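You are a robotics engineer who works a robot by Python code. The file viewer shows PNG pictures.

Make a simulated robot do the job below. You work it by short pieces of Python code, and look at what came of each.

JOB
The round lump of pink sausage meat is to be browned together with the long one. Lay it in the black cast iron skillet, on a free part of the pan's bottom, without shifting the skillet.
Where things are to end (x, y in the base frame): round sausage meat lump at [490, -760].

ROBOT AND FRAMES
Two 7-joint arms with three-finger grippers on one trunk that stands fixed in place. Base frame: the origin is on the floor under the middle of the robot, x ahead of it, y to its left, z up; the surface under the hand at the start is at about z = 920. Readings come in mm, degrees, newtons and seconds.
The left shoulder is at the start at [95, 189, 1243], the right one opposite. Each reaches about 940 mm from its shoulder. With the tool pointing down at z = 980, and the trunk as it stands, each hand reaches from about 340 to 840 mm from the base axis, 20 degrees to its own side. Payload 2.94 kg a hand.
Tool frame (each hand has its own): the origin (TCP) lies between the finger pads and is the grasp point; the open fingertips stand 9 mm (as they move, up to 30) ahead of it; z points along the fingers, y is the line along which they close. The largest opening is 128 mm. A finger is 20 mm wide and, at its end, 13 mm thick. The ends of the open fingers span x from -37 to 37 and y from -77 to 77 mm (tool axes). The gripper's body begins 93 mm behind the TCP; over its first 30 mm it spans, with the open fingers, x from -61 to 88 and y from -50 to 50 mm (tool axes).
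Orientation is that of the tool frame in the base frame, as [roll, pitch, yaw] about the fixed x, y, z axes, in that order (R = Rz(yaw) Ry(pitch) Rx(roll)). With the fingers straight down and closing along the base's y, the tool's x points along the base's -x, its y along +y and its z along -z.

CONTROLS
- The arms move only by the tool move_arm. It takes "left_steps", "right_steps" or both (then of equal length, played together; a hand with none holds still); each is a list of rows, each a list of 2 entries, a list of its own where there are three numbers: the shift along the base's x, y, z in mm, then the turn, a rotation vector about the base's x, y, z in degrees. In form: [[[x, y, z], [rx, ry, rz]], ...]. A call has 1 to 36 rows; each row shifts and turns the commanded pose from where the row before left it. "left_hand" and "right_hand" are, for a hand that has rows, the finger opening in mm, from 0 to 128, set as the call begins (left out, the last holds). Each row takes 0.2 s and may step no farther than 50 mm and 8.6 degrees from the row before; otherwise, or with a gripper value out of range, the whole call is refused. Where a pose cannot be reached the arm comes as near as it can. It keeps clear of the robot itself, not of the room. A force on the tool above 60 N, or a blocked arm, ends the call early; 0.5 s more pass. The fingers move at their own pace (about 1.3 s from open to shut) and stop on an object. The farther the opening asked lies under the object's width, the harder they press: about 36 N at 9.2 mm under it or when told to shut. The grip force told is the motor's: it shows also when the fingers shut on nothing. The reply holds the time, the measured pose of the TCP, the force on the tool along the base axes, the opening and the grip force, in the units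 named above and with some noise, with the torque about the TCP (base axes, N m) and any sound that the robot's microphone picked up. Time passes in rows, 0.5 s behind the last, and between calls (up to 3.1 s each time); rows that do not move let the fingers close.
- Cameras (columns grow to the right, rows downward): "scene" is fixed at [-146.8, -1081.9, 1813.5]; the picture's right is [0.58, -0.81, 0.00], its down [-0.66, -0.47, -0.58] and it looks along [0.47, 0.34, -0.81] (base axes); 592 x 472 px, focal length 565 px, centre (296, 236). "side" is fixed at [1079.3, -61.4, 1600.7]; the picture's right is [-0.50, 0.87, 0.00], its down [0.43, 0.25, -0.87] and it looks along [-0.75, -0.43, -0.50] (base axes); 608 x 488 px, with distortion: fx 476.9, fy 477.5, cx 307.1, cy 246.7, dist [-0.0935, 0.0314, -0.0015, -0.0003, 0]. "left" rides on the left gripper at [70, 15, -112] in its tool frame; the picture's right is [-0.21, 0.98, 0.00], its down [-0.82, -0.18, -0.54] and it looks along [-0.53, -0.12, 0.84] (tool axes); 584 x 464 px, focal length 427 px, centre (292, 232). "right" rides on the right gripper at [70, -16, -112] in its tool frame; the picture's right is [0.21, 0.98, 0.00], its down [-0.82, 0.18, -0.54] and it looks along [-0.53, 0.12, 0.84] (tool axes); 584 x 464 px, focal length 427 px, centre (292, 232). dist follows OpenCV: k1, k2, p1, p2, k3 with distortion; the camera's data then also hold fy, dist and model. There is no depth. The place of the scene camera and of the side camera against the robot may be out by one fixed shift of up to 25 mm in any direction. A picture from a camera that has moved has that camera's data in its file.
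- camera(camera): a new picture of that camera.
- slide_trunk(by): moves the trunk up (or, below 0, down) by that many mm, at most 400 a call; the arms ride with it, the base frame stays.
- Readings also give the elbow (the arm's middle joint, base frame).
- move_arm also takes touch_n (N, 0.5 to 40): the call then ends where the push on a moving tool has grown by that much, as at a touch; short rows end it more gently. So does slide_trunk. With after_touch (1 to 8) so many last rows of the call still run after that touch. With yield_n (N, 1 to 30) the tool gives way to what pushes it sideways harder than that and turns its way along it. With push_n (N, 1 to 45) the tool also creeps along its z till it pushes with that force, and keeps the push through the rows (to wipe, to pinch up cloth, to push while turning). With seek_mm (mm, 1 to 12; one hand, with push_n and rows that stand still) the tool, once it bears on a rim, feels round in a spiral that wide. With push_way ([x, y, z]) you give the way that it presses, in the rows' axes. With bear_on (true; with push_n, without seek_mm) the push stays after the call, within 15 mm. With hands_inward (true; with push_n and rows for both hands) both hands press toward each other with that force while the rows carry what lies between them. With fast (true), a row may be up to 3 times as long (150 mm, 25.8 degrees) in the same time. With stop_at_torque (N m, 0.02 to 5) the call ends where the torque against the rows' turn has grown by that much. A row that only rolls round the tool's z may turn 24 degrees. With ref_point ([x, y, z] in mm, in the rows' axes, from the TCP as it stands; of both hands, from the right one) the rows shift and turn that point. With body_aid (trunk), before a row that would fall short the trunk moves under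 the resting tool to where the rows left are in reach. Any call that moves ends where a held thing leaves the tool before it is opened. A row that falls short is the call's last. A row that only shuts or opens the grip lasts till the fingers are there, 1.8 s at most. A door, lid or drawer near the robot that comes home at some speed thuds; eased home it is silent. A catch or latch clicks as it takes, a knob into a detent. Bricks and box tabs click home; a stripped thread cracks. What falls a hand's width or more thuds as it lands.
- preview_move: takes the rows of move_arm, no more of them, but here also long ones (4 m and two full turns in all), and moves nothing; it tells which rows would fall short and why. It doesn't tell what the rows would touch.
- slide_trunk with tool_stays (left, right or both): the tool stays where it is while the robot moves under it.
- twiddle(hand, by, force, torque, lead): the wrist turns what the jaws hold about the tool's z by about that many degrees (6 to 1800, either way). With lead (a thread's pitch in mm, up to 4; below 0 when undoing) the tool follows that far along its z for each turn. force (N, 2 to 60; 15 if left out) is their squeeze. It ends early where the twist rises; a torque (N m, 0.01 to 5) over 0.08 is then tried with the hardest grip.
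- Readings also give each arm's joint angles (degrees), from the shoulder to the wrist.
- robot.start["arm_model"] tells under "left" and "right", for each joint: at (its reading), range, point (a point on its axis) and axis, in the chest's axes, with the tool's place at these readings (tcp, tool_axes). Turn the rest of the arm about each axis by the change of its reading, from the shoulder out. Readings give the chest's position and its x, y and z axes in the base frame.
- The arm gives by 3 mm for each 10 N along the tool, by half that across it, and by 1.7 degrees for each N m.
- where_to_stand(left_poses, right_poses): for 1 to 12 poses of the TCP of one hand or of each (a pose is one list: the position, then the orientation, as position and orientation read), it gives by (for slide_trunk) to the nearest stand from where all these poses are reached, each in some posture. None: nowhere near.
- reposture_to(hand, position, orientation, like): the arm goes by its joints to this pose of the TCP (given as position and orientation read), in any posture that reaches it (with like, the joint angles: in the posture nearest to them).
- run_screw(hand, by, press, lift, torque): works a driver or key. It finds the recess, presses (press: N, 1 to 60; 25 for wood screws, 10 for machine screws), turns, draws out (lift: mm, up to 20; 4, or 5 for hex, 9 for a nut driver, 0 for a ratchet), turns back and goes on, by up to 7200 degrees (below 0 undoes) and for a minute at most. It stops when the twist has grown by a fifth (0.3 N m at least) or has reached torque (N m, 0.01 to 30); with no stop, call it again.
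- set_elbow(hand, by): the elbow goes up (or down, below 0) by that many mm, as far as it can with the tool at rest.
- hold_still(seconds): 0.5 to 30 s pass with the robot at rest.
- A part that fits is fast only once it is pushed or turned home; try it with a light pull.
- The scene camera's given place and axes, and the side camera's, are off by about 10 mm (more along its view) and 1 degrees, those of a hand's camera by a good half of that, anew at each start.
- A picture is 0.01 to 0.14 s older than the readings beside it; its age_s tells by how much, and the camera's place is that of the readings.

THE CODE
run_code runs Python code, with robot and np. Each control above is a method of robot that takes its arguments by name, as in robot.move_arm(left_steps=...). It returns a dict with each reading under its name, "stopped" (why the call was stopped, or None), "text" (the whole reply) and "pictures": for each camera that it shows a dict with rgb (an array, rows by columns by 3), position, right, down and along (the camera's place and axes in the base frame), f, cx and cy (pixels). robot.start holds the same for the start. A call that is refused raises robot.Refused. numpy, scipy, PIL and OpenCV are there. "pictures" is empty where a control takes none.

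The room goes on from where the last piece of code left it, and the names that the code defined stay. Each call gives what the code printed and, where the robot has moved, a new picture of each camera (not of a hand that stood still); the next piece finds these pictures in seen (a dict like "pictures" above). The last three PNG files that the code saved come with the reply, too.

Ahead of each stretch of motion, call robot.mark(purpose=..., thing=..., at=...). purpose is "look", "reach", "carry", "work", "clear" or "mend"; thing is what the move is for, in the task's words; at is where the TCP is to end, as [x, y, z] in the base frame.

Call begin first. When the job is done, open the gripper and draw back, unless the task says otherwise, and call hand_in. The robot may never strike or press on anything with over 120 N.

Request:
begin()

```text
The code runs in /workdir/runs/start0.
time_s: 0.0
left_position: [484.9, -42.6, 1199.8]
left_orientation: [180.0, 0.0, -180.0]
left_ft_force: [0.3, -0.1, 0.0]
left_moment: [0.0, 0.02, -0.01]
left_grip_width: 127.9
left_finger_force: 0.1
left_joint angles: [119.9, 43.7, -54.9, 100.6, -75.3, 109.9, -92.2]
left_elbow: [445.1, 267.7, 1318.1]
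right_position: [359.3, -441.9, 1261.4]
right_orientation: [-180.0, 0.1, 180.0]
right_ft_force: [-0.7, -0.2, -0.2]
right_moment: [-0.01, -0.02, 0.01]
right_grip_width: 127.9
right_finger_force: 0.0
right_joint angles: [61.9, 143.9, -32.3, 108.5, 136.0, -89.4, 4.6]
right_elbow: [20.0, -450.1, 1479.7]
trunk travel left (down, up): [-439.0, 108.0]
chest position: [46.2, -1.1, 1230.6]
chest axes: [[0.9027, 0.0002, -0.4304], [-0.0002, 1.0, 0.0], [0.4304, 0.0001, 0.9027]]
at 0 s; pictures: scene, right, left, side
```

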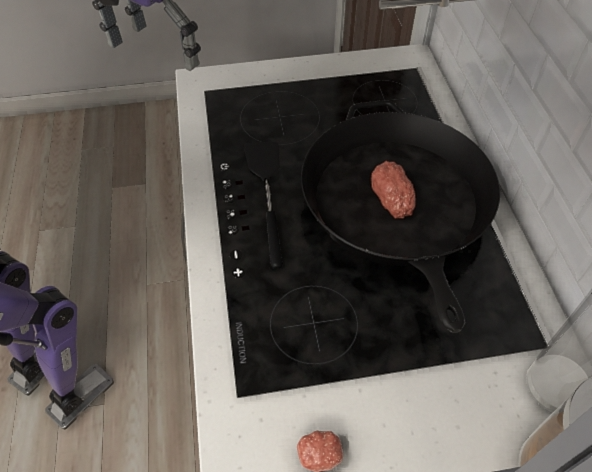

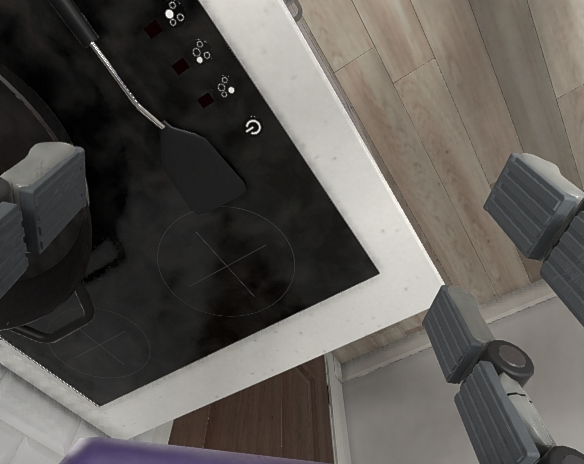

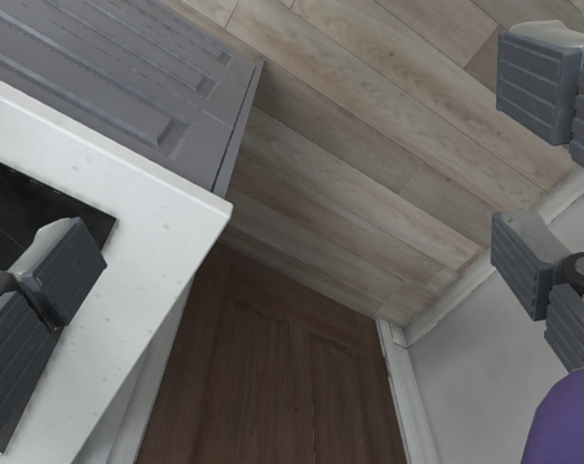

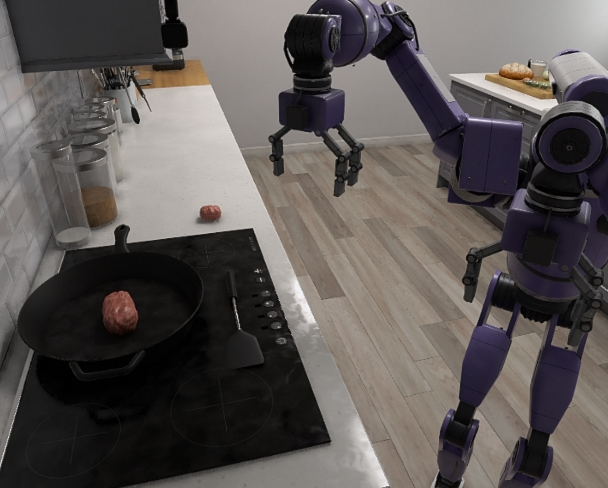

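```python
import cv2
from PIL import Image
S=robot.start
print(S.keys())
for k,p in S['pictures'].items():
    print(k,{a:(b if a!='rgb' else b.shape) for a,b in p.items()})
print(S['arm_model'])
def up(pic,box,s,name):
    im=Image.fromarray(pic['rgb']).crop(box); im=im.resize((im.width*s,im.height*s),Image.BICUBIC); im.save(name)
P=S['pictures']
up(P['scene'],(270,400,370,472),8,'a.png')
up(P['side'],(170,180,250,245),10,'b.png')
up(P['scene'],(280,80,520,350),4,'c.png')
```

```text
dict_keys(['stopped', 'text', 'time_s', 'left_position', 'left_orientation', 'left_ft_force', 'left_moment', 'left_grip_width', 'left_finger_force', 'left_joint angles', 'left_elbow', 'right_position', 'right_orientation', 'right_ft_force', 'right_moment', 'right_grip_width', 'right_finger_force', 'right_joint angles', 'right_elbow', 'trunk travel left (down, up)', 'chest position', 'chest axes', 'pictures', 'arm_model'])
scene {'position': array([ -146.8, -1081.9,  1813.5]), 'right': array([ 0.5799, -0.8147,  0.    ]), 'down': array([-0.6624, -0.4715, -0.5822]), 'along': array([ 0.4743,  0.3376, -0.8131]), 'f': 565.0, 'cx': 296.0, 'cy': 236.0, 'age_s': 0.019, 'rgb': (472, 592, 3)}
right {'position': array([ 289.8, -457.7, 1374.9]), 'right': array([-0.2147,  0.9767,  0.    ]), 'down': array([0.8213, 0.1805, 0.5413]), 'along': array([ 0.5286,  0.1163, -0.8408]), 'f': 427.0, 'cx': 292.0, 'cy': 232.0, 'age_s': 0.04, 'rgb': (464, 584, 3)}
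left {'position': array([ 416.5,  -28.6, 1312.7]), 'right': array([0.213, 0.977, 0.001]), 'down': array([ 0.8216, -0.1797,  0.5409]), 'along': array([ 0.5287, -0.1144, -0.8411]), 'f': 427.0, 'cx': 292.0, 'cy': 232.0, 'age_s': 0.037, 'rgb': (464, 584, 3)}
side {'position': array([1079.3,  -61.4, 1600.7]), 'right': array([-0.4984,  0.8669,  0.    ]), 'down': array([ 0.432 ,  0.2484, -0.867 ]), 'along': array([-0.7516, -0.4321, -0.4983]), 'f': 476.9, 'cx': 307.1, 'cy': 246.7, 'fy': 477.5, 'dist': array([-0.0935,  0.0314, -0.0015, -0.0003,  0.    ]), 'model': 'radial', 'age_s': 0.045, 'rgb': (488, 608, 3)}
{'left': {'at': [119.93, 43.73, -54.88, 100.64, -75.35, 109.94, -92.18], 'range': [[-66.0, 170.0], [-23.0, 147.0], [-147.0, 147.0], [2.0, 144.0], [-164.0, 164.0], [-115.0, 115.0], [-172.0, 172.0]], 'point': [[20.0, 125.6, 0.0], [38.7, 189.0, 30.9], [123.4, 221.2, 91.9], [321.8, 268.2, 247.7], [333.6, 171.1, 302.2], [307.5, -43.5, 376.1], [331.2, -43.5, 326.5]], 'axis': [[0.0, -0.9553, -0.2955], [-0.4989, -0.2561, 0.8279], [-0.7753, -0.295, -0.5585], [0.6309, -0.32, -0.7068], [0.114, 0.9393, -0.3236], [0.9021, 0.0386, 0.4298], [-0.4302, 0.0, 0.9028]], 'slides': [False, False, False, False, False, False, False], 'tcp': [409.9, -43.5, 161.3], 'tool_axes': [[-0.9028, -0.0005, -0.4302], [-0.0004, 1.0, -0.0002], [0.4302, 0.0, -0.9028]]}, 'right': {'at': [61.9, 143.92, -32.34, 108.54, 135.95, -89.41, 4.58], 'range': [[-66.0, 170.0], [-23.0, 147.0], [-147.0, 147.0], [2.0, 144.0], [-164.0, 164.0], [-115.0, 115.0], [-172.0, 172.0]], 'point': [[20.0, -125.6, 0.0], [39.0, -195.2, 10.9], [-18.6, -269.7, 66.1], [-128.8, -448.2, 214.2], [-39.5, -461.3, 280.6], [166.9, -443.2, 376.8], [190.7, -443.1, 327.2]], 'axis': [[0.0, -0.9553, 0.2955], [-0.471, -0.2607, -0.8428], [-0.5276, -0.6824,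 0.5059], [-0.3453, 0.7164, 0.6062], [0.9036, 0.0794, 0.421], [0.072, -0.9968, 0.0335], [0.4316, 0.0009, -0.9021]], 'slides': [False, False, False, False, False, False, False], 'tcp': [269.6, -442.9, 162.1], 'tool_axes': [[-0.9021, 0.0005, -0.4316], [0.0001, 1.0, 0.001], [0.4316, 0.0009, -0.9021]]}}
at 0 s; pictures: a.png, b.png, c.png
```

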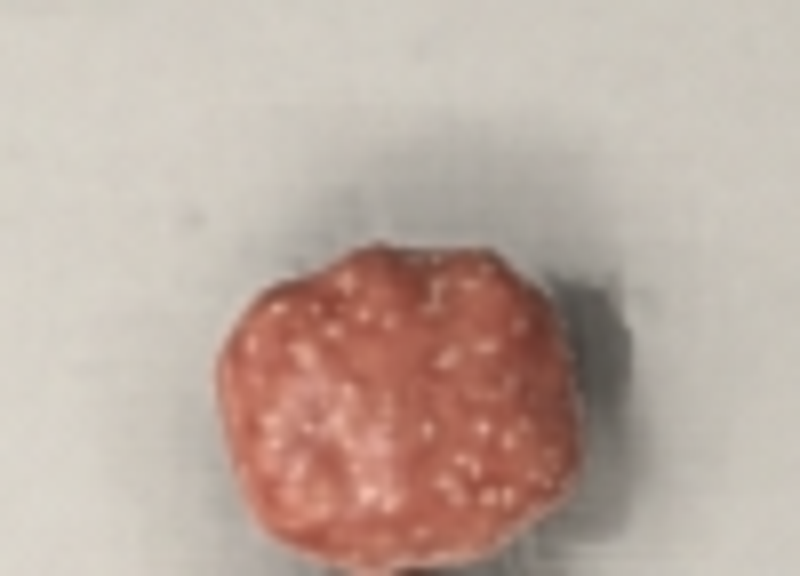

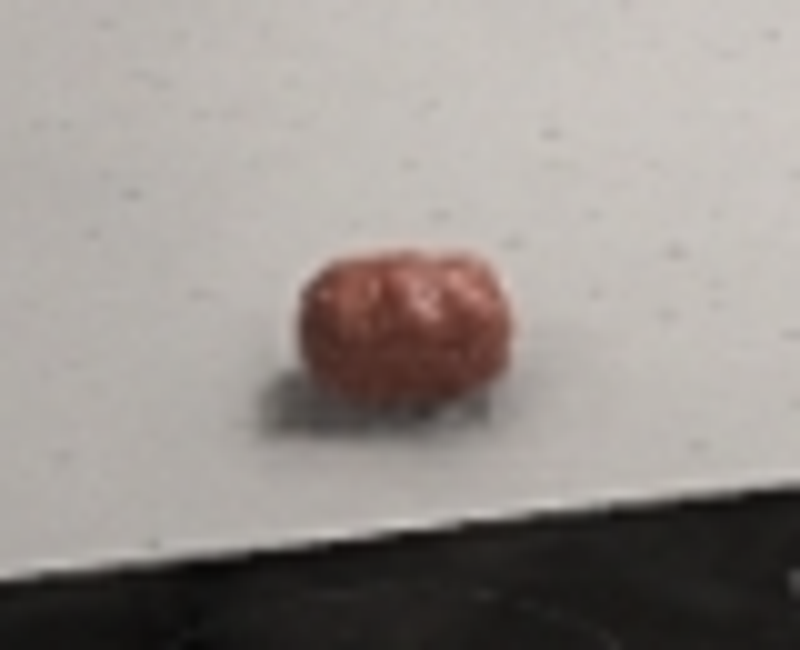

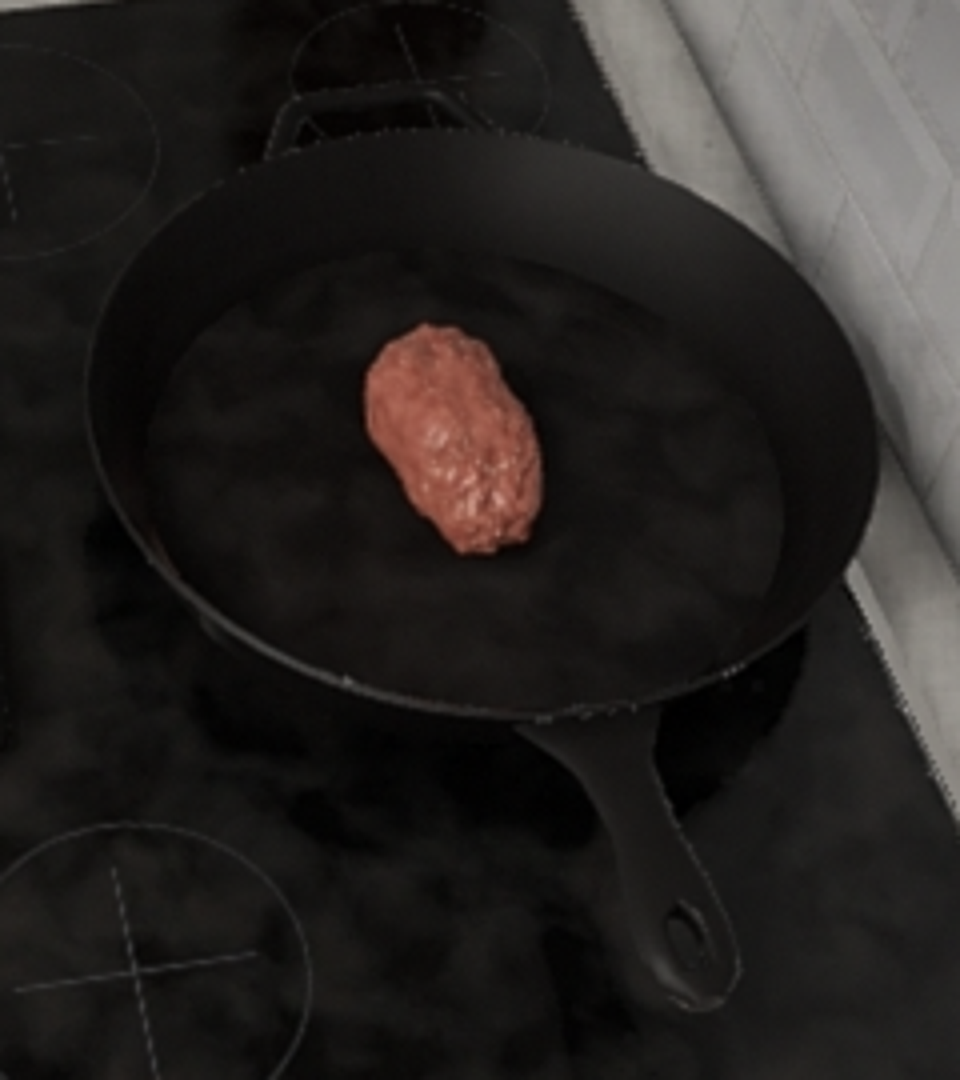

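```python
def ray(p,u,v):
    if 'dist' in p:
        K=np.array([[p['f'],0,p['cx']],[0,p['fy'],p['cy']],[0,0,1]])
        x,y=cv2.undistortPoints(np.array([[[u,v]]],float),K,np.array(p['dist']))[0,0]
    else:
        x=(u-p['cx'])/p['f'];y=(v-p['cy'])/p['f']
    d=x*np.array(p['right'])+y*np.array(p['down'])+np.array(p['along'])
    return np.array(p['position'],float),d/np.linalg.norm(d)
def atz(p,u,v,z):
    o,d=ray(p,u,v);return o+d*(z-o[2])/d[2]
def tri(*rs):
    A=np.zeros((3,3));b=np.zeros(3)
    for o,d in rs:
        M=np.eye(3)-np.outer(d,d);A+=M;b+=M@o
    x=np.linalg.solve(A,b)
    return x.round(1),[round(float(np.linalg.norm(np.cross(x-o,d))),1) for o,d in rs]
def proj(p,X):
    d=np.array(X,float)-p['position'];c=np.array([d@p['right'],d@p['down'],d@p['along']])
    if 'dist' in p:
        K=np.array([[p['f'],0,p['cx']],[0,p['fy'],p['cy']],[0,0,1]])
        return cv2.projectPoints(c[None],np.zeros(3),np.zeros(3),K,np.array(p['dist']))[0][0,0]
    return np.array([p['cx']+p['f']*c[0]/c[2],p['cy']+p['f']*c[1]/c[2]])
sc,si,rh,lh=P['scene'],P['side'],P['right'],P['left']
print('round',tri(ray(sc,320,451),ray(si,210.6,213)))
print('long',tri(ray(sc,393,190),ray(si,120,312)))
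print('hob corner near left',tri(ray(sc,205,91),ray(si,331,442)),tri(ray(rh,380,273),ray(lh,118,219)),tri(ray(sc,205,91),ray(rh,380,273)))
print('hob corner near right',tri(ray(sc,237,397),ray(si,253,228)))
print('hob far right',tri(ray(sc,547,348),ray(si,66,250)))
print('power',tri(ray(sc,224,166),ray(si,281,341)),tri(ray(sc,224,166),ray(rh,253,127)),tri(ray(si,281,341),ray(rh,253,127)))
print('cross',tri(ray(sc,280,117),ray(si,222,405)),tri(ray(sc,280,117),ray(rh,226,264)))
for z in (920,):
    print(atz(sc,205,91,z),atz(si,331,442,z),atz(rh,380,273,z),atz(lh,118,219,z))
    print(atz(sc,224,166,z),atz(si,281,341,z),atz(rh,253,127,z))
print(proj(sc,[490,-760,930]),proj(si,[490,-760,930]))
up(si,(0,200,300,420),4,'a.png')
```

```text
round (array([  63.8, -984.5,  951.7]), [7.5, 7.5])
long (array([ 563.5, -823.5,  957.5]), [9.3, 9.3])
hob corner near left (array([ 600.4, -286.2,  915. ]), [3.1, 3.1]) (array([ 612.1, -263.7,  917.7]), [3.4, 3.4]) (array([ 641.2, -244.6,  873. ]), [5.8, 5.8])
hob corner near right (array([  58.2, -828.8,  937.7]), [6.0, 6.0])
hob far right (array([  431.5, -1201.1,   936.1]), [11.6, 11.6])
power (array([ 433.6, -489.4,  927.5]), [6.2, 6.2]) (array([ 455.1, -464.4,  897. ]), [4.7, 4.7]) (array([ 448.8, -474.5,  941.6]), [10.2, 10.2])
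cross (array([ 630.7, -491.5,  920.2]), [6.6, 6.6]) (array([ 654. , -469.6,  897.3]), [6.2, 6.2])
[ 594.85533618 -287.84118339  920.        ] [ 606.14829632 -286.77895921  920.        ] [ 614.59386474 -264.55904367  920.        ] [ 607.31294194 -260.6799745   920.        ]
[ 434.98626279 -479.17094537  920.        ] [ 430.95532892 -498.50327769  920.        ] [ 451.52946998 -465.77690202  920.        ]
[349.557727   206.36667888] [170.55143992 313.85309604]
at 0 s; pictures: a.png
```

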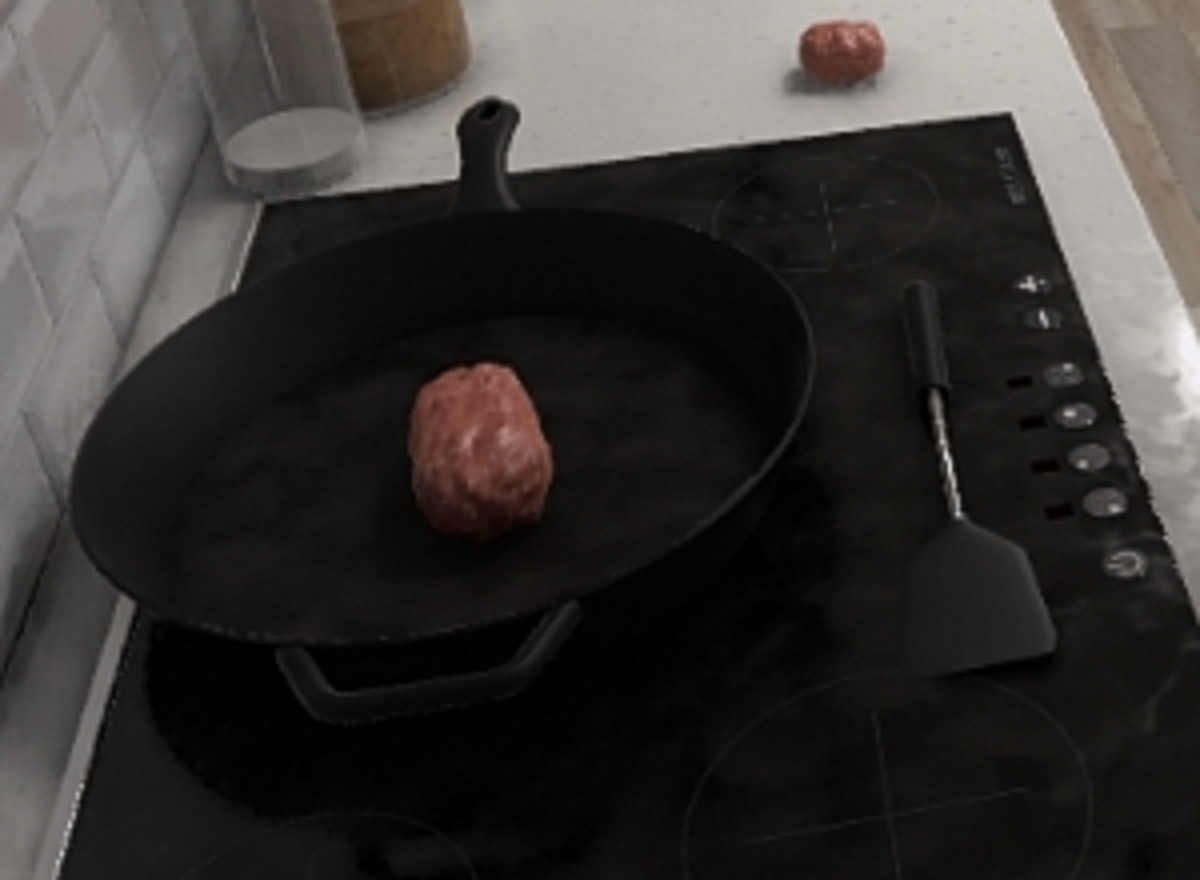

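```python
def upg(pic,box,s,name,g=0.6):
    a=(255*(pic['rgb']/255.)**g).astype(np.uint8)
    im=Image.fromarray(a).crop(box); im=im.resize((im.width*s,im.height*s),Image.BICUBIC); im.save(name)
upg(sc,(160,0,592,472),3,'a.png');upg(si,(0,100,400,488),3,'b.png');upg(rh,(0,0,460,464),3,'c.png')
from scipy.spatial.transform import Rotation as Rot
def rpy(R): return Rot.from_matrix(R).as_euler('xyz',degrees=True)
def Rm(e): return Rot.from_euler('xyz',e,degrees=True).as_matrix()
def rv(v): return Rot.from_rotvec(v,degrees=True).as_matrix()
R0=Rm([180,0,180])
for yaw in (0,-45,-90,-135,45,90):
  for tilt in (0,15,25,35):
    R=rv([-tilt,0,0])@rv([0,0,yaw])@R0
    try:
        r=robot.where_to_stand(right_poses=[[80,-965,945]+list(rpy(R))])
        print(yaw,tilt,R[:,2].round(2),r['text'])
    except Exception as e: print(e)
```

```text
0 0 [ 0.  0. -1.] by: None
0 15 [ 0.   -0.26 -0.97] by: None
0 25 [ 0.   -0.42 -0.91] by: None
0 35 [ 0.   -0.57 -0.82] by: 0.0
-45 0 [ 0.  0. -1.] by: None
-45 15 [ 0.   -0.26 -0.97] by: None
-45 25 [ 0.   -0.42 -0.91] by: None
-45 35 [ 0.   -0.57 -0.82] by: 0.0
-90 0 [ 0.  0. -1.] by: None
-90 15 [ 0.   -0.26 -0.97] by: None
-90 25 [ 0.   -0.42 -0.91] by: None
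-90 35 [ 0.   -0.57 -0.82] by: 0.0
-135 0 [ 0. -0. -1.] by: None
-135 15 [ 0.   -0.26 -0.97] by: None
-135 25 [ 0.   -0.42 -0.91] by: None
-135 35 [ 0.   -0.57 -0.82] by: 0.0
45 0 [-0.  0. -1.] by: None
45 15 [-0.   -0.26 -0.97] by: None
45 25 [-0.   -0.42 -0.91] by: None
45 35 [-0.   -0.57 -0.82] by: 0.0
90 0 [-0.  0. -1.] by: None
90 15 [-0.   -0.26 -0.97] by: None
90 25 [-0.   -0.42 -0.91] by: None
90 35 [-0.   -0.57 -0.82] by: 0.0
at 0 s; pictures: scene, side, a.png, b.png, c.png
```

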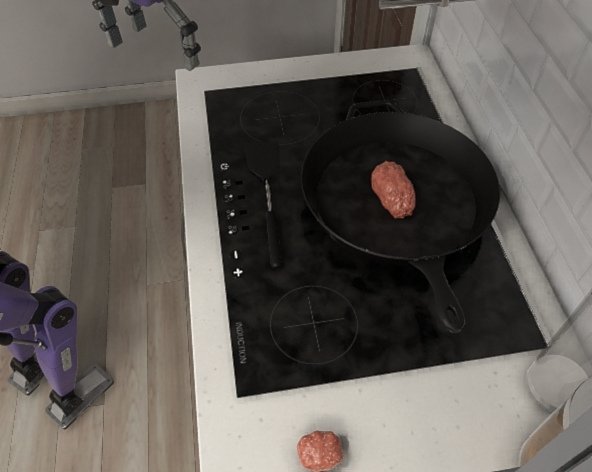

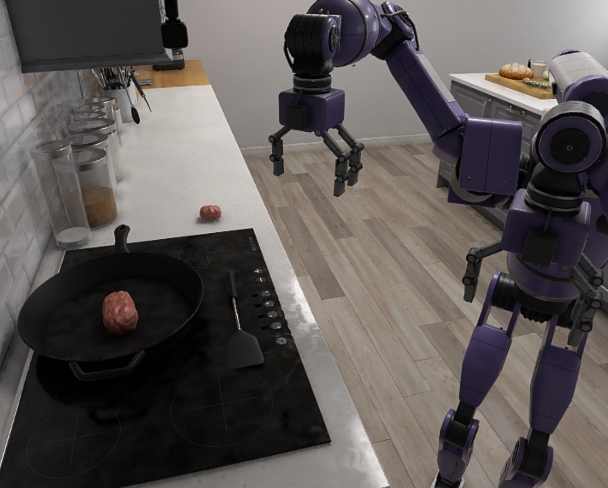

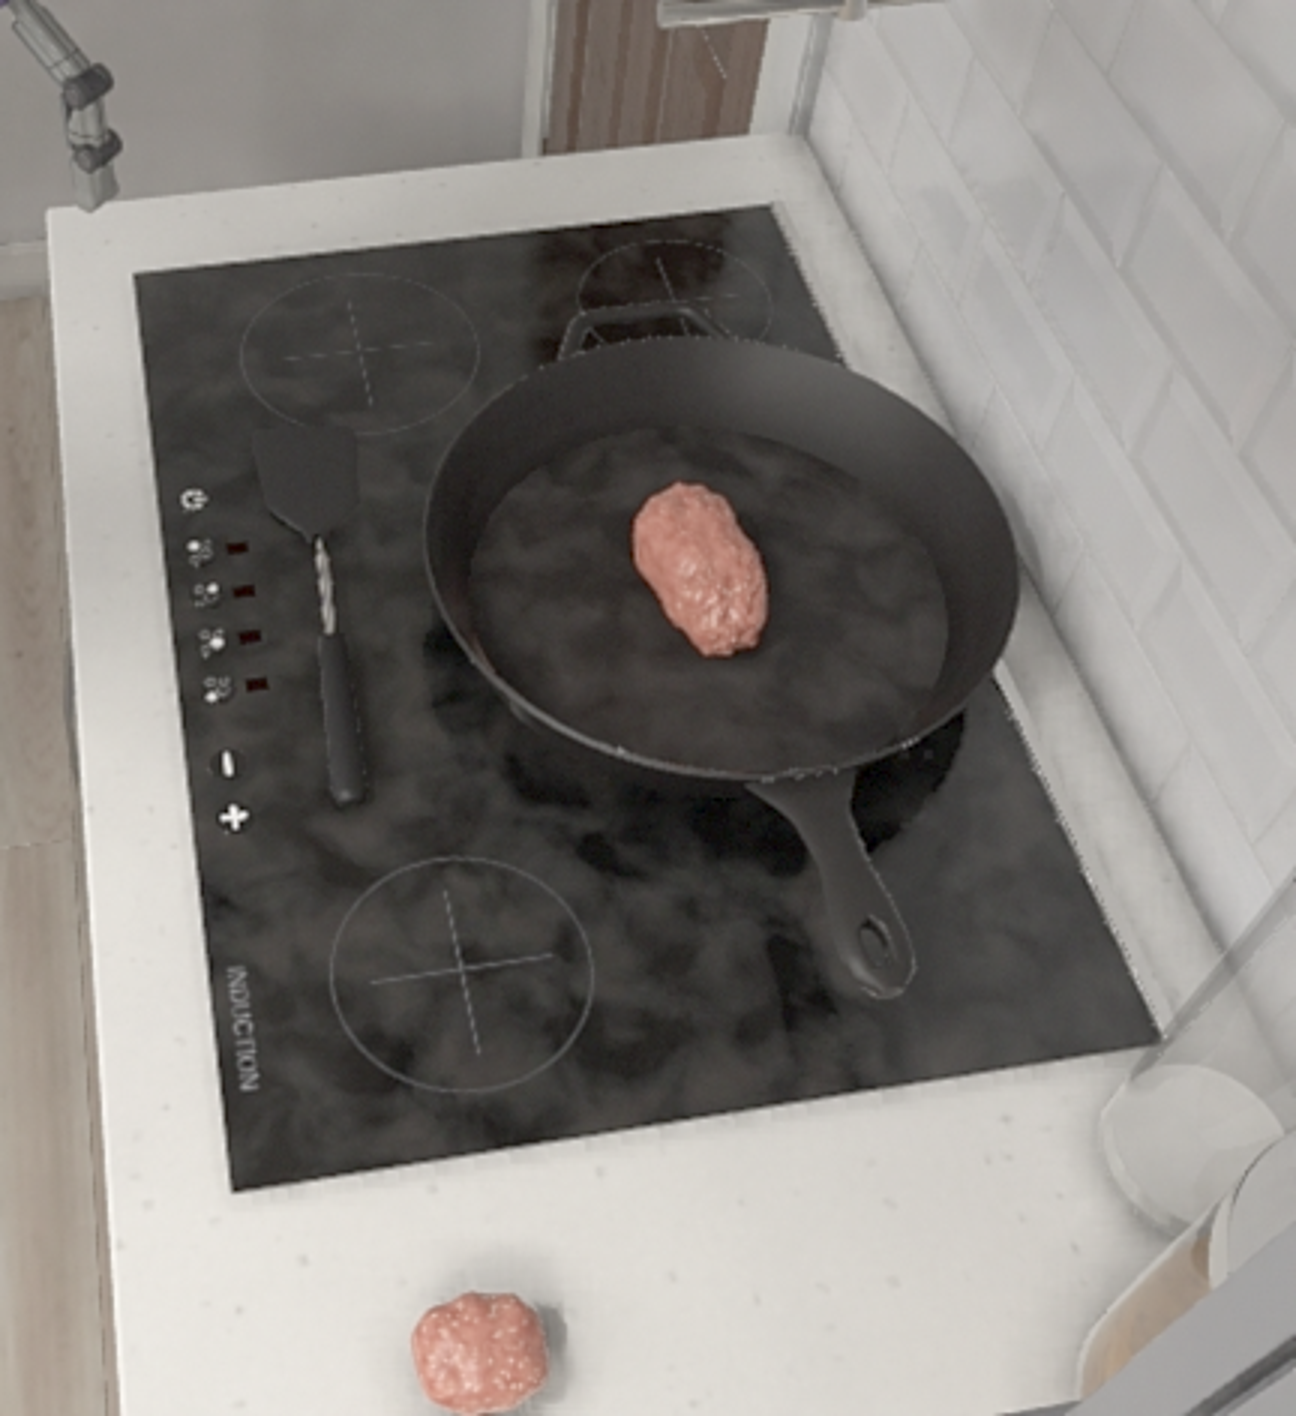

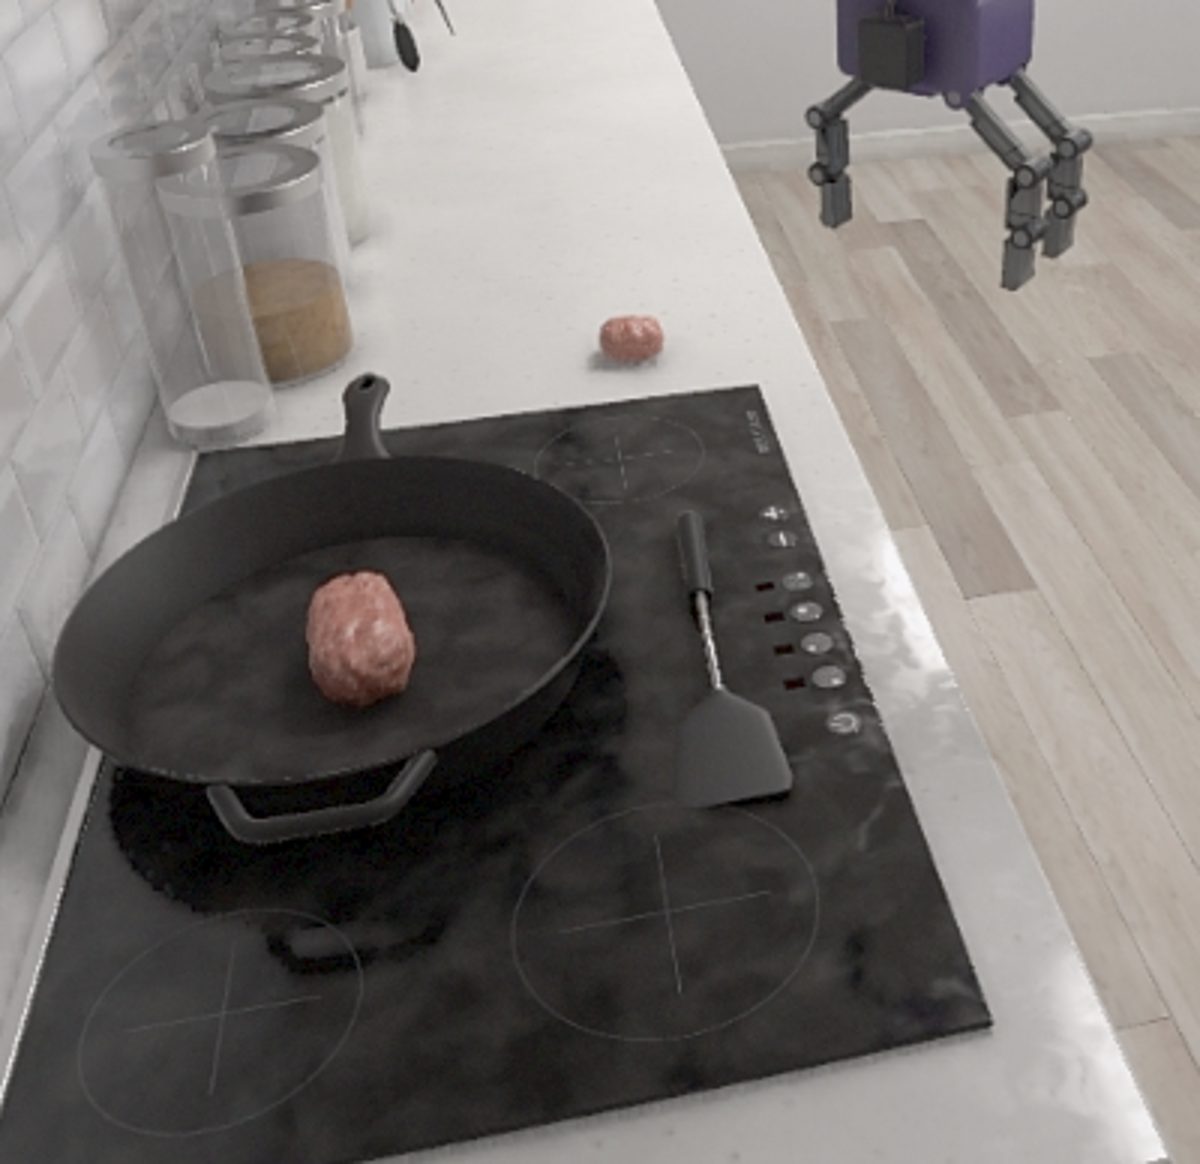

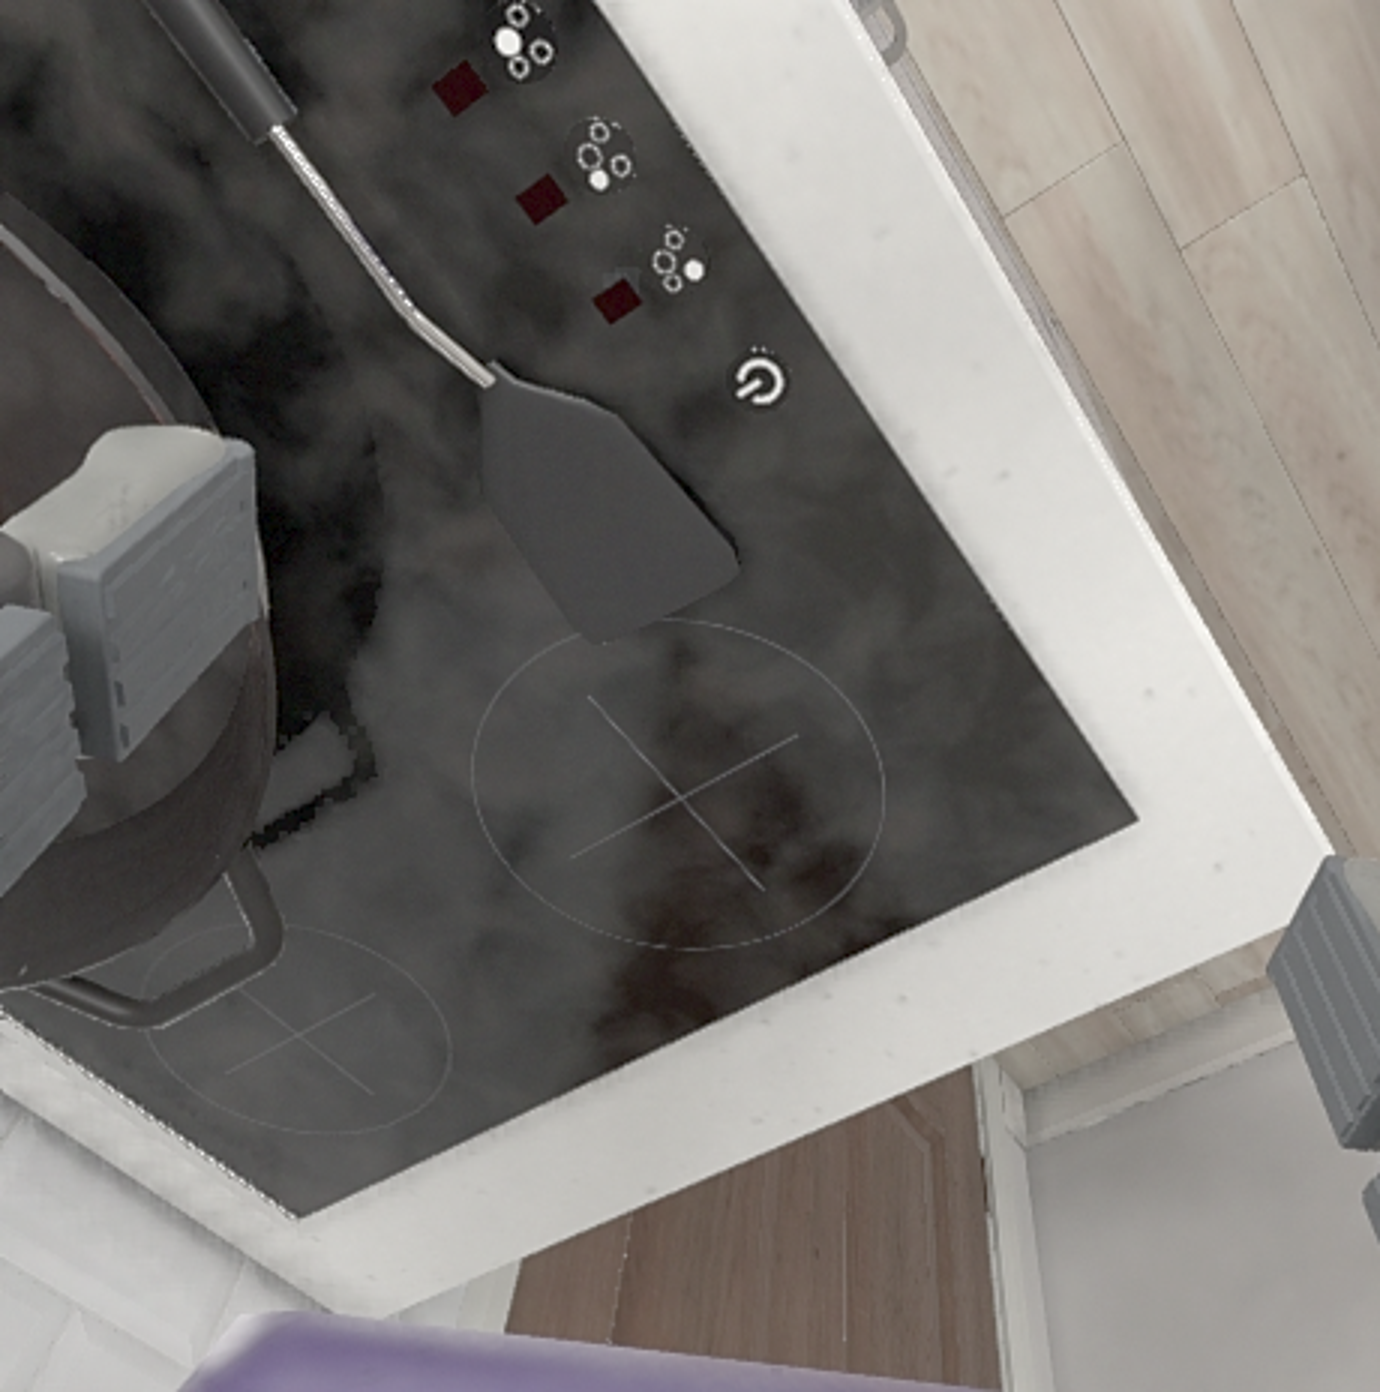

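```python
from scipy.optimize import least_squares
o_sc=dict(NL=(134,273),FL=(774,204),NR=(232,1193),FR=(1163,1041),c1=(360,351),c2=(676,298),c3=(462,969),pw=(194,499),r1=(237,548),r2=(244,591),r3=(250,637),r4=(257,684),pl=(233,818),mi=(227,764),Xcc=(48,210),Xhole=(874,938),Xround=(480,1352),Xlong=(699,568))
o_sc={k:(160+a/3,b/3) for k,(a,b) in o_sc.items()}
o_si=dict(NL=(992,1022),NR=(758,384),FR=(197,451),c1=(668,911),c2=(223,1014),c3=(620,458),pw=(844,722),r1=(794,684),r2=(784,650),r3=(774,617),r4=(765,586),pl=(774,513),mi=(782,539),Xhole=(367,382),Xround=(631,339),Xlong=(360,638))
o_si={k:(a/3,100+b/3) for k,(a,b) in o_si.items()}
o_rh=dict(NL=(1139,820),FL=(299,1218),c1=(681,797),c2=(300,1035),pw=(760,381),r1=(617,301),r2=(541,199),r3=(460,88))
o_rh={k:(a/3,b/3) for k,(a,b) in o_rh.items()}
o_lh=dict(NL=(118,219),Xcc=(232,206))
known=[('si',(359.3,-512,1252.4),(835/3,100+224/3)),('si',(386.3,-372,1252.4),(1015/3,100+286/3)),('si',(332.3,-372,1252.4),(1057/3,100+254/3)),
('sc',(359.3,-512,1252.4),(160+96/3,203/3)),('sc',(332.3,-372,1252.4),(116,43)),('sc',(386.3,-372,1252.4),(140,28)),('si',(485,-113,1191),(468,301)),('si',(512,28,1191),(574,345))]
def adj(p,d):
    q=dict(p);B=np.array([p['right'],p['down'],p['along']]).T
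    B2=B@rv(d[3:]);q['position']=p['position']+B@d[:3];q['right'],q['down'],q['along']=B2.T;return q
views=[('sc',sc,o_sc),('si',si,o_si),('rh',rh,o_rh),('lh',lh,o_lh)]
ci=dict(sc=0,si=1,rh=2,lh=3)
def BA(views):
    names=list(o_sc)
    X0=np.array([atz(sc,*o_sc[n],925) for n in names])
    def cam(x,c,p):
        q=adj(p,x[6*ci[c]:6*ci[c]+6])
        if c in('sc','si'): q['position']=q['position']+x[24:27]
        return q
    def res(x):
        X=dict(zip(names,x[28:].reshape(-1,3)));r=[]
        for c,p,o in views:
            q=cam(x,c,p)
            for n,uv in o.items(): r+=list((proj(q,X[n])-uv)/(1.5 if n[0]=='X' else 0.6))
        for c,W,uv in known: r+=list((proj(cam(x,c,dict(sc=sc,si=si)[c]),W)-uv)/1.5)
        for n in names:
            if n[0]!='X': r.append((X[n][2]-x[27])/0.7)
        for c,i in ci.items():
            k=1 if i<2 else .55
            r+=list(x[6*i:6*i+3]/(np.array([6,6,10])*k))+list(x[6*i+3:6*i+6]/(0.6*k))
        r+=list(x[24:27]/12);r.append((x[27]-923)/8)
        return np.array(r)
    x0=np.r_[np.zeros(27),923,X0.ravel()]
    s=least_squares(res,x0);x=s.x
    print('cost',s.cost,len(s.fun),'max',np.abs(s.fun).max());print(x[:24].reshape(4,6).round(2),x[24:28].round(1))
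    X=dict(zip(names,x[28:].reshape(-1,3)))
    for n in names: print(n,X[n].round(1))
    return (lambda c,p:cam(x,c,p)),X
fix,X=BA(views)
SC,SI=fix('sc',sc),fix('si',si)
# rim and bottom
rim_sc=[(280+a/4,80+b/4) for a,b in [(87,390),(130,262),(243,170),(420,128),(580,146),(720,205),(840,335),(879,460),(840,575),(730,672),(545,717),(347,684),(180,585),(112,490)]]
rim_si=[(a/4,200+b/4) for a,b in [(70,500),(120,372),(240,290),(440,220),(580,208),(720,235),(800,305),(815,365),(770,465),(680,545),(500,620),(330,641),(180,622),(100,570)]]
def fitc(obs,x0,zfix=None):
    def r(x): return [np.linalg.norm(atz(c,u,v,x[2] if zfix is None else zfix)[:2]-x[:2])-x[3] for c,l in obs for u,v in l]
    s=least_squares(r,x0);return s.x.round(1),np.abs(s.fun).max()
print('rim',fitc([(SC,rim_sc),(SI,rim_si)],[570,-820,990,180]))
bot_sc=[(280+a/4,80+b/4) for a,b in [(147,440),(190,340),(290,272),(420,250),(560,265),(680,335),(760,430),(783,530),(765,610)]]
bot_si=[(a/4,200+b/4) for a,b in [(180,510),(250,415),(370,345),(520,315),(650,330),(735,390)]]
print('bottom',fitc([(SC,bot_sc),(SI,bot_si)],[570,-820,930,150]))
```

```text
cost 15.664437827655352 146 max 1.4344242968790393
[[ 4.56 -1.57 11.24  0.82 -0.31 -0.04]
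 [ 6.76 -2.96  6.36 -0.81  0.29 -0.3 ]
 [ 2.59 -2.12 -4.02  0.17  0.27  0.17]
 [-1.23  1.78 -0.7  -0.15 -0.11  0.06]] [ -3.1  10.1  -3.8 925.2]
NL [ 607.4 -261.9  924.5]
FL [ 977.  -634.8  925. ]
NR [  68.6 -801.3  924.9]
FR [  439.8 -1170.7   925.2]
c1 [ 636.5 -464.   925.1]
c2 [ 825.6 -630.5  925.3]
c3 [ 248.6 -825.5  925.1]
pw [ 443.6 -461.6  925.6]
r1 [ 426.1 -515.1  925.2]
r2 [ 397.8 -543.6  925.2]
r3 [ 369.3 -571.7  925.2]
r4 [ 341.1 -600.3  925.3]
pl [ 252.1 -653.   925.3]
mi [ 281.  -624.8  925.4]
Xcc [ 626.2 -142.5  912.3]
Xhole [  357.  -1014.8  1001.5]
Xround [  74.6 -956.1  935.8]
Xlong [ 571.7 -793.   952.8]
rim (array([ 573. , -800.5,  989.9,  189. ]), np.float64(4.494524926817945))
bottom (array([ 574.1, -801.6,  932.3,  157.8]), np.float64(6.463060552144242))
at 0 s; pictures: none, as the robot has not moved
```

```python
def Rtool(yaw,tilt,az=-90):
    # lean the fingers outward toward azimuth az
    a=np.radians(az);ax=np.array([np.sin(a),-np.cos(a),0])
    return rv(ax*tilt)@rv([0,0,yaw])@R0
def rows_line(p0,Ra,p1,Rb,n):
    d=(np.array(p1,float)-p0)/n;w=Rot.from_matrix(Rb@Ra.T).as_rotvec(degrees=True)/n
    return [[d.tolist(),w.tolist()] for _ in range(n)]
p0=np.array(S['right_position']);Rs=Rm(S['right_orientation'])
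print(Rtool(90,20).round(2))
for yaw in (90,-90):
  for tilt in (15,18,21,24,27):
    R=Rtool(yaw,tilt);g=np.array([75,-956,938])-R[:,2]*20
    rows=rows_line(p0,Rs,g-R[:,2]*120,R,8)+rows_line(g-R[:,2]*120,R,g,R,3)
    r=robot.preview_move(right_steps=rows)
    print(yaw,tilt,g.round(),r['text'],'|',robot.where_to_stand(right_poses=[list(g)+list(rpy(R))])['text'])
```

```text
[[-0.   -1.   -0.  ]
 [-0.94  0.   -0.34]
 [ 0.34 -0.   -0.94]]
90 15 [  75. -951.  957.] right hand would fall short: row 4, 5, 6, 7, 8, 9, 10, 11 (row 4: the arm would meet the robot's body; short by 28.0 mm and 4.0 degrees; another posture of the arm reaches the last pose; with body_aid the robot looks for a place from which the rows are in reach) | by: None
90 18 [  75. -950.  957.] right hand would fall short: row 4, 5, 6, 7, 8, 9, 10, 11 (row 4: the arm would meet the robot's body; short by 37.0 mm and 6.0 degrees; another posture of the arm reaches the last pose; with body_aid the robot looks for a place from which the rows are in reach) | by: None
90 21 [  75. -949.  957.] right hand would fall short: row 4, 5, 6, 7, 8, 9, 10, 11 (row 4: the arm would meet the robot's body; short by 41.0 mm and 7.0 degrees; another posture of the arm reaches the last pose; with body_aid the robot looks for a place from which the rows are in reach) | by: None
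90 24 [  75. -948.  956.] right hand would fall short: row 4, 5, 6, 7, 8, 9, 10, 11 (row 4: the arm would meet the robot's body; short by 43.0 mm and 7.0 degrees; another posture of the arm reaches the last pose; with body_aid the robot looks for a place from which the rows are in reach) | by: 0.0
90 27 [  75. -947.  956.] right hand would fall short: row 4, 5, 6, 7, 8, 9, 10, 11 (row 4: the arm would meet the robot's body; short by 45.0 mm and 7.0 degrees; another posture of the arm reaches the last pose; with body_aid the robot looks for a place from which the rows are in reach) | by: 0.0
-90 15 [  75. -951.  957.] right hand would fall short: row 3, 4, 5, 6, 7, 8, 9, 10, 11 (row 3: the arm would meet the robot's body; short by 53.0 mm and 9.0 degrees; another posture of the arm reaches the last pose; with body_aid the robot looks for a place from which the rows are in reach) | by: None
-90 18 [  75. -950.  957.] right hand would fall short: row 3, 4, 5, 6, 7, 8, 9, 10, 11 (row 3: the arm would meet the robot's body; short by 60.0 mm and 10.0 degrees; another posture of the arm reaches the last pose; with body_aid the robot looks for a place from which the rows are in reach) | by: None
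-90 21 [  75. -949.  957.] right hand would fall short: row 3, 4, 5, 6, 7, 8, 9, 10, 11 (row 3: the arm would meet the robot's body; short by 67.0 mm and 11.0 degrees; another posture of the arm reaches the last pose; with body_aid the robot looks for a place from which the rows are in reach) | by: None
-90 24 [  75. -948.  956.] right hand would fall short: row 3, 4, 5, 6, 7, 8, 9, 10, 11 (row 3: the arm would meet the robot's body; short by 72.0 mm and 12.0 degrees; another posture of the arm reaches the last pose; with body_aid the robot looks for a place from which the rows are in reach) | by: 0.0
-90 27 [  75. -947.  956.] right hand would fall short: row 2, 3, 4, 5, 6, 7, 8, 9, 10, 11 (row 2: the arm would meet the robot's body; short by 7.0 mm and 1.0 degrees; another posture of the arm reaches the last pose; with body_aid the robot looks for a place from which the rows are in reach) | by: 0.0
at 0 s; pictures: scene, side
```

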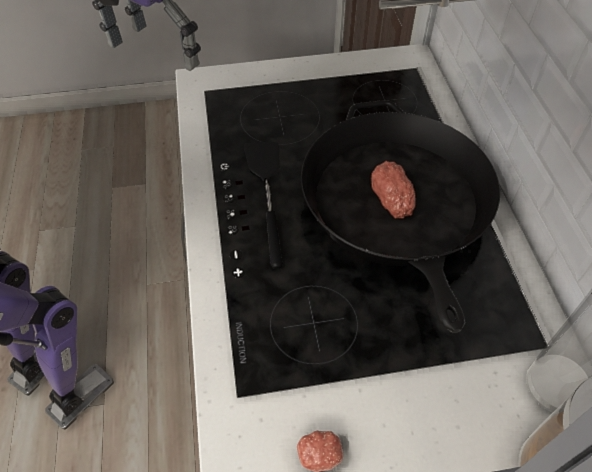

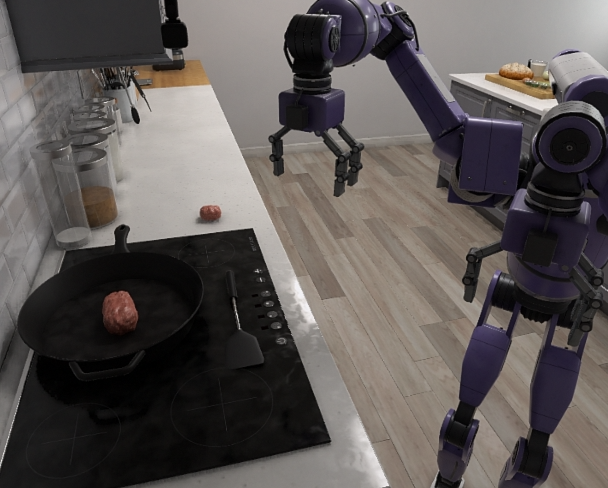

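```python
from scipy.spatial.transform import Slerp
from scipy.interpolate import CubicSpline
M=S['arm_model']['right']
def fk(q,st=S):
    C=np.array(st['chest axes']).T;c=np.array(st['chest position'])
    R=np.eye(3);t=np.zeros(3);pts=[]
    for i in range(7):
        a=np.array(M['axis'][i]);p=np.array(M['point'][i])
        pts.append(c+C@(R@p+t))
        Ri=rv(a/np.linalg.norm(a)*(q[i]-M['at'][i]));t=R@(p-Ri@p)+t;R=R@Ri
    return c+C@(R@np.array(M['tcp'])+t),C@R@np.array(M['tool_axes']).T,np.array(pts)
print([a.round(2) for a in fk(M['at'])])
def bez(ps,n,ease=True):
    ps=np.array(ps,float);T=np.linspace(0,1,400)
    from math import comb
    k=len(ps)-1
    c=sum(comb(k,i)*((1-T)**(k-i)*T**i)[:,None]*ps[i] for i in range(k+1))
    L=np.r_[0,np.cumsum(np.linalg.norm(np.diff(c,axis=0),axis=1))]
    w=np.ones(n)
    if ease and n>=5: w[[0,-1]]=.4;w[[1,-2]]=.8
    s=np.r_[0,np.cumsum(w)]/w.sum()
    return np.array([np.interp(s*L[-1],L,c[:,j]) for j in range(3)]).T,s
def mkrows(pts,Rs_):
    return [[(pts[i+1]-pts[i]).tolist(),Rot.from_matrix(Rs_[i+1]@Rs_[i].T).as_rotvec(degrees=True).tolist()] for i in range(len(pts)-1)]
def path(ps,Ra,Rb,n,ease=True):
    pts,s=bez(ps,n,ease);Rr=Slerp([0,1],Rot.from_matrix([Ra,Rb]))(np.clip(s,0,1)).as_matrix()
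    return mkrows(pts,Rr)
for via in ([380,-700,1200],[380,-650,1100],[300,-600,1080],[300,-800,1150]):
  for tilt in (18,23):
    R=Rtool(90,tilt);g=np.array([75,-956,938])-R[:,2]*20;pre=g-R[:,2]*120
    rows=path([p0,via,pre],Rs,R,16)+rows_line(pre,R,g,R,3)
    r=robot.preview_move(right_steps=rows)
    print(via,tilt,r['text'])
print(r.keys())
```

```text
[array([ 359.42, -443.93, 1260.89]), array([[-1.,  0.,  0.],
       [ 0.,  1.,  0.],
       [-0.,  0., -1.]]), array([[  64.28, -126.7 , 1221.99],
       [  86.14, -196.29, 1223.65],
       [  57.91, -270.8 , 1298.27],
       [  22.21, -449.3 , 1479.39],
       [ 131.41, -462.38, 1500.9 ],
       [ 359.12, -444.23, 1498.9 ],
       [ 359.26, -444.13, 1443.89]])]
[380, -700, 1200] 18 right hand would fall short: row 17, 18, 19 (row 17: the arm would meet the robot's body; short by 10.0 mm and 0.0 degrees; another posture of the arm reaches the last pose; with body_aid the robot looks for a place from which the rows are in reach)
[380, -700, 1200] 23 right hand would fall short: row 18 (row 18: the arm would meet the robot's body; short by 38.0 mm and 0.0 degrees; another posture of the arm reaches the last pose; with body_aid the robot looks for a place from which the rows are in reach)
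[380, -650, 1100] 18 right hand would fall short: row 17, 19 (row 17: the arm would meet the robot's body; short by 18.0 mm and 0.0 degrees; another posture of the arm reaches the last pose; with body_aid the robot looks for a place from which the rows are in reach)
[380, -650, 1100] 23 right hand would fall short: row 18 (row 18: the arm would meet the robot's body; short by 39.0 mm and 0.0 degrees; another posture of the arm reaches the last pose; with body_aid the robot looks for a place from which the rows are in reach)
[300, -600, 1080] 18 right hand would fall short: row 17, 19 (row 17: the arm would meet the robot's body; short by 19.0 mm and 0.0 degrees; another posture of the arm reaches the last pose; with body_aid the robot looks for a place from which the rows are in reach)
[300, -600, 1080] 23 right hand would fall short: row 18 (row 18: the arm would meet the robot's body; short by 30.0 mm and 0.0 degrees; another posture of the arm reaches the last pose; with body_aid the robot looks for a place from which the rows are in reach)
[300, -800, 1150] 18 right hand would fall short: row 17, 19 (row 17: the arm would meet the robot's body; short by 19.0 mm and 0.0 degrees; another posture of the arm reaches the last pose; with body_aid the robot looks for a place from which the rows are in reach)
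[300, -800, 1150] 23 right hand would fall short: row 18 (row 18: the arm would meet the robot's body; short by 28.0 mm and 0.0 degrees; another posture of the arm reaches the last pose; with body_aid the robot looks for a place from which the rows are in reach)
dict_keys(['stopped', 'text', 'right hand would fall short', 'pictures'])
at 0 s; pictures: scene, side
```

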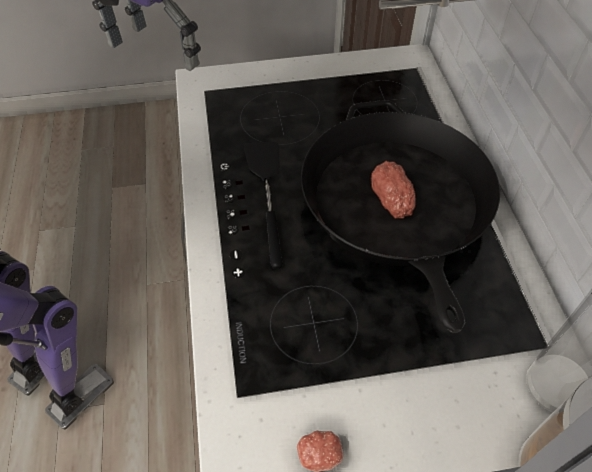

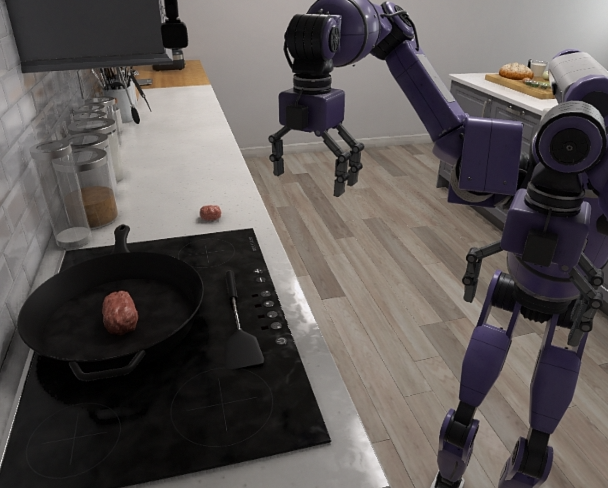

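```python
W=np.array([1,-1,0])/2**.5;U=np.array([1,1,0])/2**.5
o,d=ray(SI,22,72);c=o+d*(1185-o@W)/(d@W);print('cab back',c.round(),c@U)
c2=atz(SI,168,62,c[2]);print('cab front',c2.round(),c2@U,c2@W)
for yaw in (80,90,105):
  for tilt in (18,20,22,25):
    R=Rtool(yaw,tilt,az=yaw-180);g=np.array([75,-956,938])-R[:,2]*20;pre=g-R[:,2]*100
    rows=path([p0,[340,-700,1150],pre],Rs,R,18)+rows_line(pre,R,g,R,10)
    r=robot.preview_move(right_steps=rows)
    print(yaw,tilt,r['text'][:200])
```

```text
cab back [  323. -1353.  1365.] -728.1271871541745
cab front [   38. -1092.  1365.] -744.6966862914787 799.0284993495127
80 18 right hand would fall short: row 22, 25, 26, 27, 28 (row 22: the arm would meet the robot's body; short by 8.0 mm and 0.0 degrees; another posture of the arm reaches the last pose; with body_aid the r
80 20 right hand would fall short: row 22, 27, 28 (row 22: the arm would meet the robot's body; short by 9.0 mm and 0.0 degrees; another posture of the arm reaches the last pose; with body_aid the robot loo
80 22 right hand would fall short: row 23, 28 (row 23: the arm would meet the robot's body; short by 8.0 mm and 0.0 degrees; another posture of the arm reaches the last pose; with body_aid the robot looks f
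80 25 right hand would fall short: row 24 (row 24: the arm would meet the robot's body; short by 9.0 mm and 0.0 degrees; another posture of the arm reaches the last pose; with body_aid the robot looks for a
90 18 right hand would fall short: row 17, 25, 26, 27, 28 (row 17: the arm would meet the robot's body; short by 10.0 mm and 1.0 degrees; another posture of the arm reaches the last pose; with body_aid the 
90 20 right hand would fall short: row 22, 25, 26, 27, 28 (row 22: the arm would meet the robot's body; short by 9.0 mm and 0.0 degrees; another posture of the arm reaches the last pose; with body_aid the r
90 22 right hand would fall short: row 23, 27 (row 23: the arm would meet the robot's body; short by 10.0 mm and 0.0 degrees; another posture of the arm reaches the last pose; with body_aid the robot looks 
90 25 right hand would fall short: row 23 (row 23: the arm would meet the robot's body; short by 10.0 mm and 0.0 degrees; another posture of the arm reaches the last pose; with body_aid the robot looks for 
105 18 right hand would fall short: row 17, 18, 21, 22, 23, 24, 25, 26, 27, 28 (row 17: the arm would meet the robot's body; short by 18.0 mm and 3.0 degrees; another posture of the arm reaches the last pose
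105 20 right hand would fall short: row 17, 22, 23, 24, 25, 26, 27, 28 (row 17: the arm would meet the robot's body; short by 30.0 mm and 5.0 degrees; another posture of the arm reaches the last pose; with b
105 22 right hand would fall short: row 16, 19, 20, 21, 22, 23, 24, 25, 26, 27, 28 (row 16: the arm would meet the robot's body; short by 12.0 mm and 2.0 degrees; another posture of the arm reaches the last 
105 25 right hand would fall short: row 17, 23, 24, 25, 26, 27, 28 (row 17: the arm would meet the robot's body; short by 20.0 mm and 3.0 degrees; another posture of the arm reaches the last pose; with body_
at 0 s; pictures: scene, side
```

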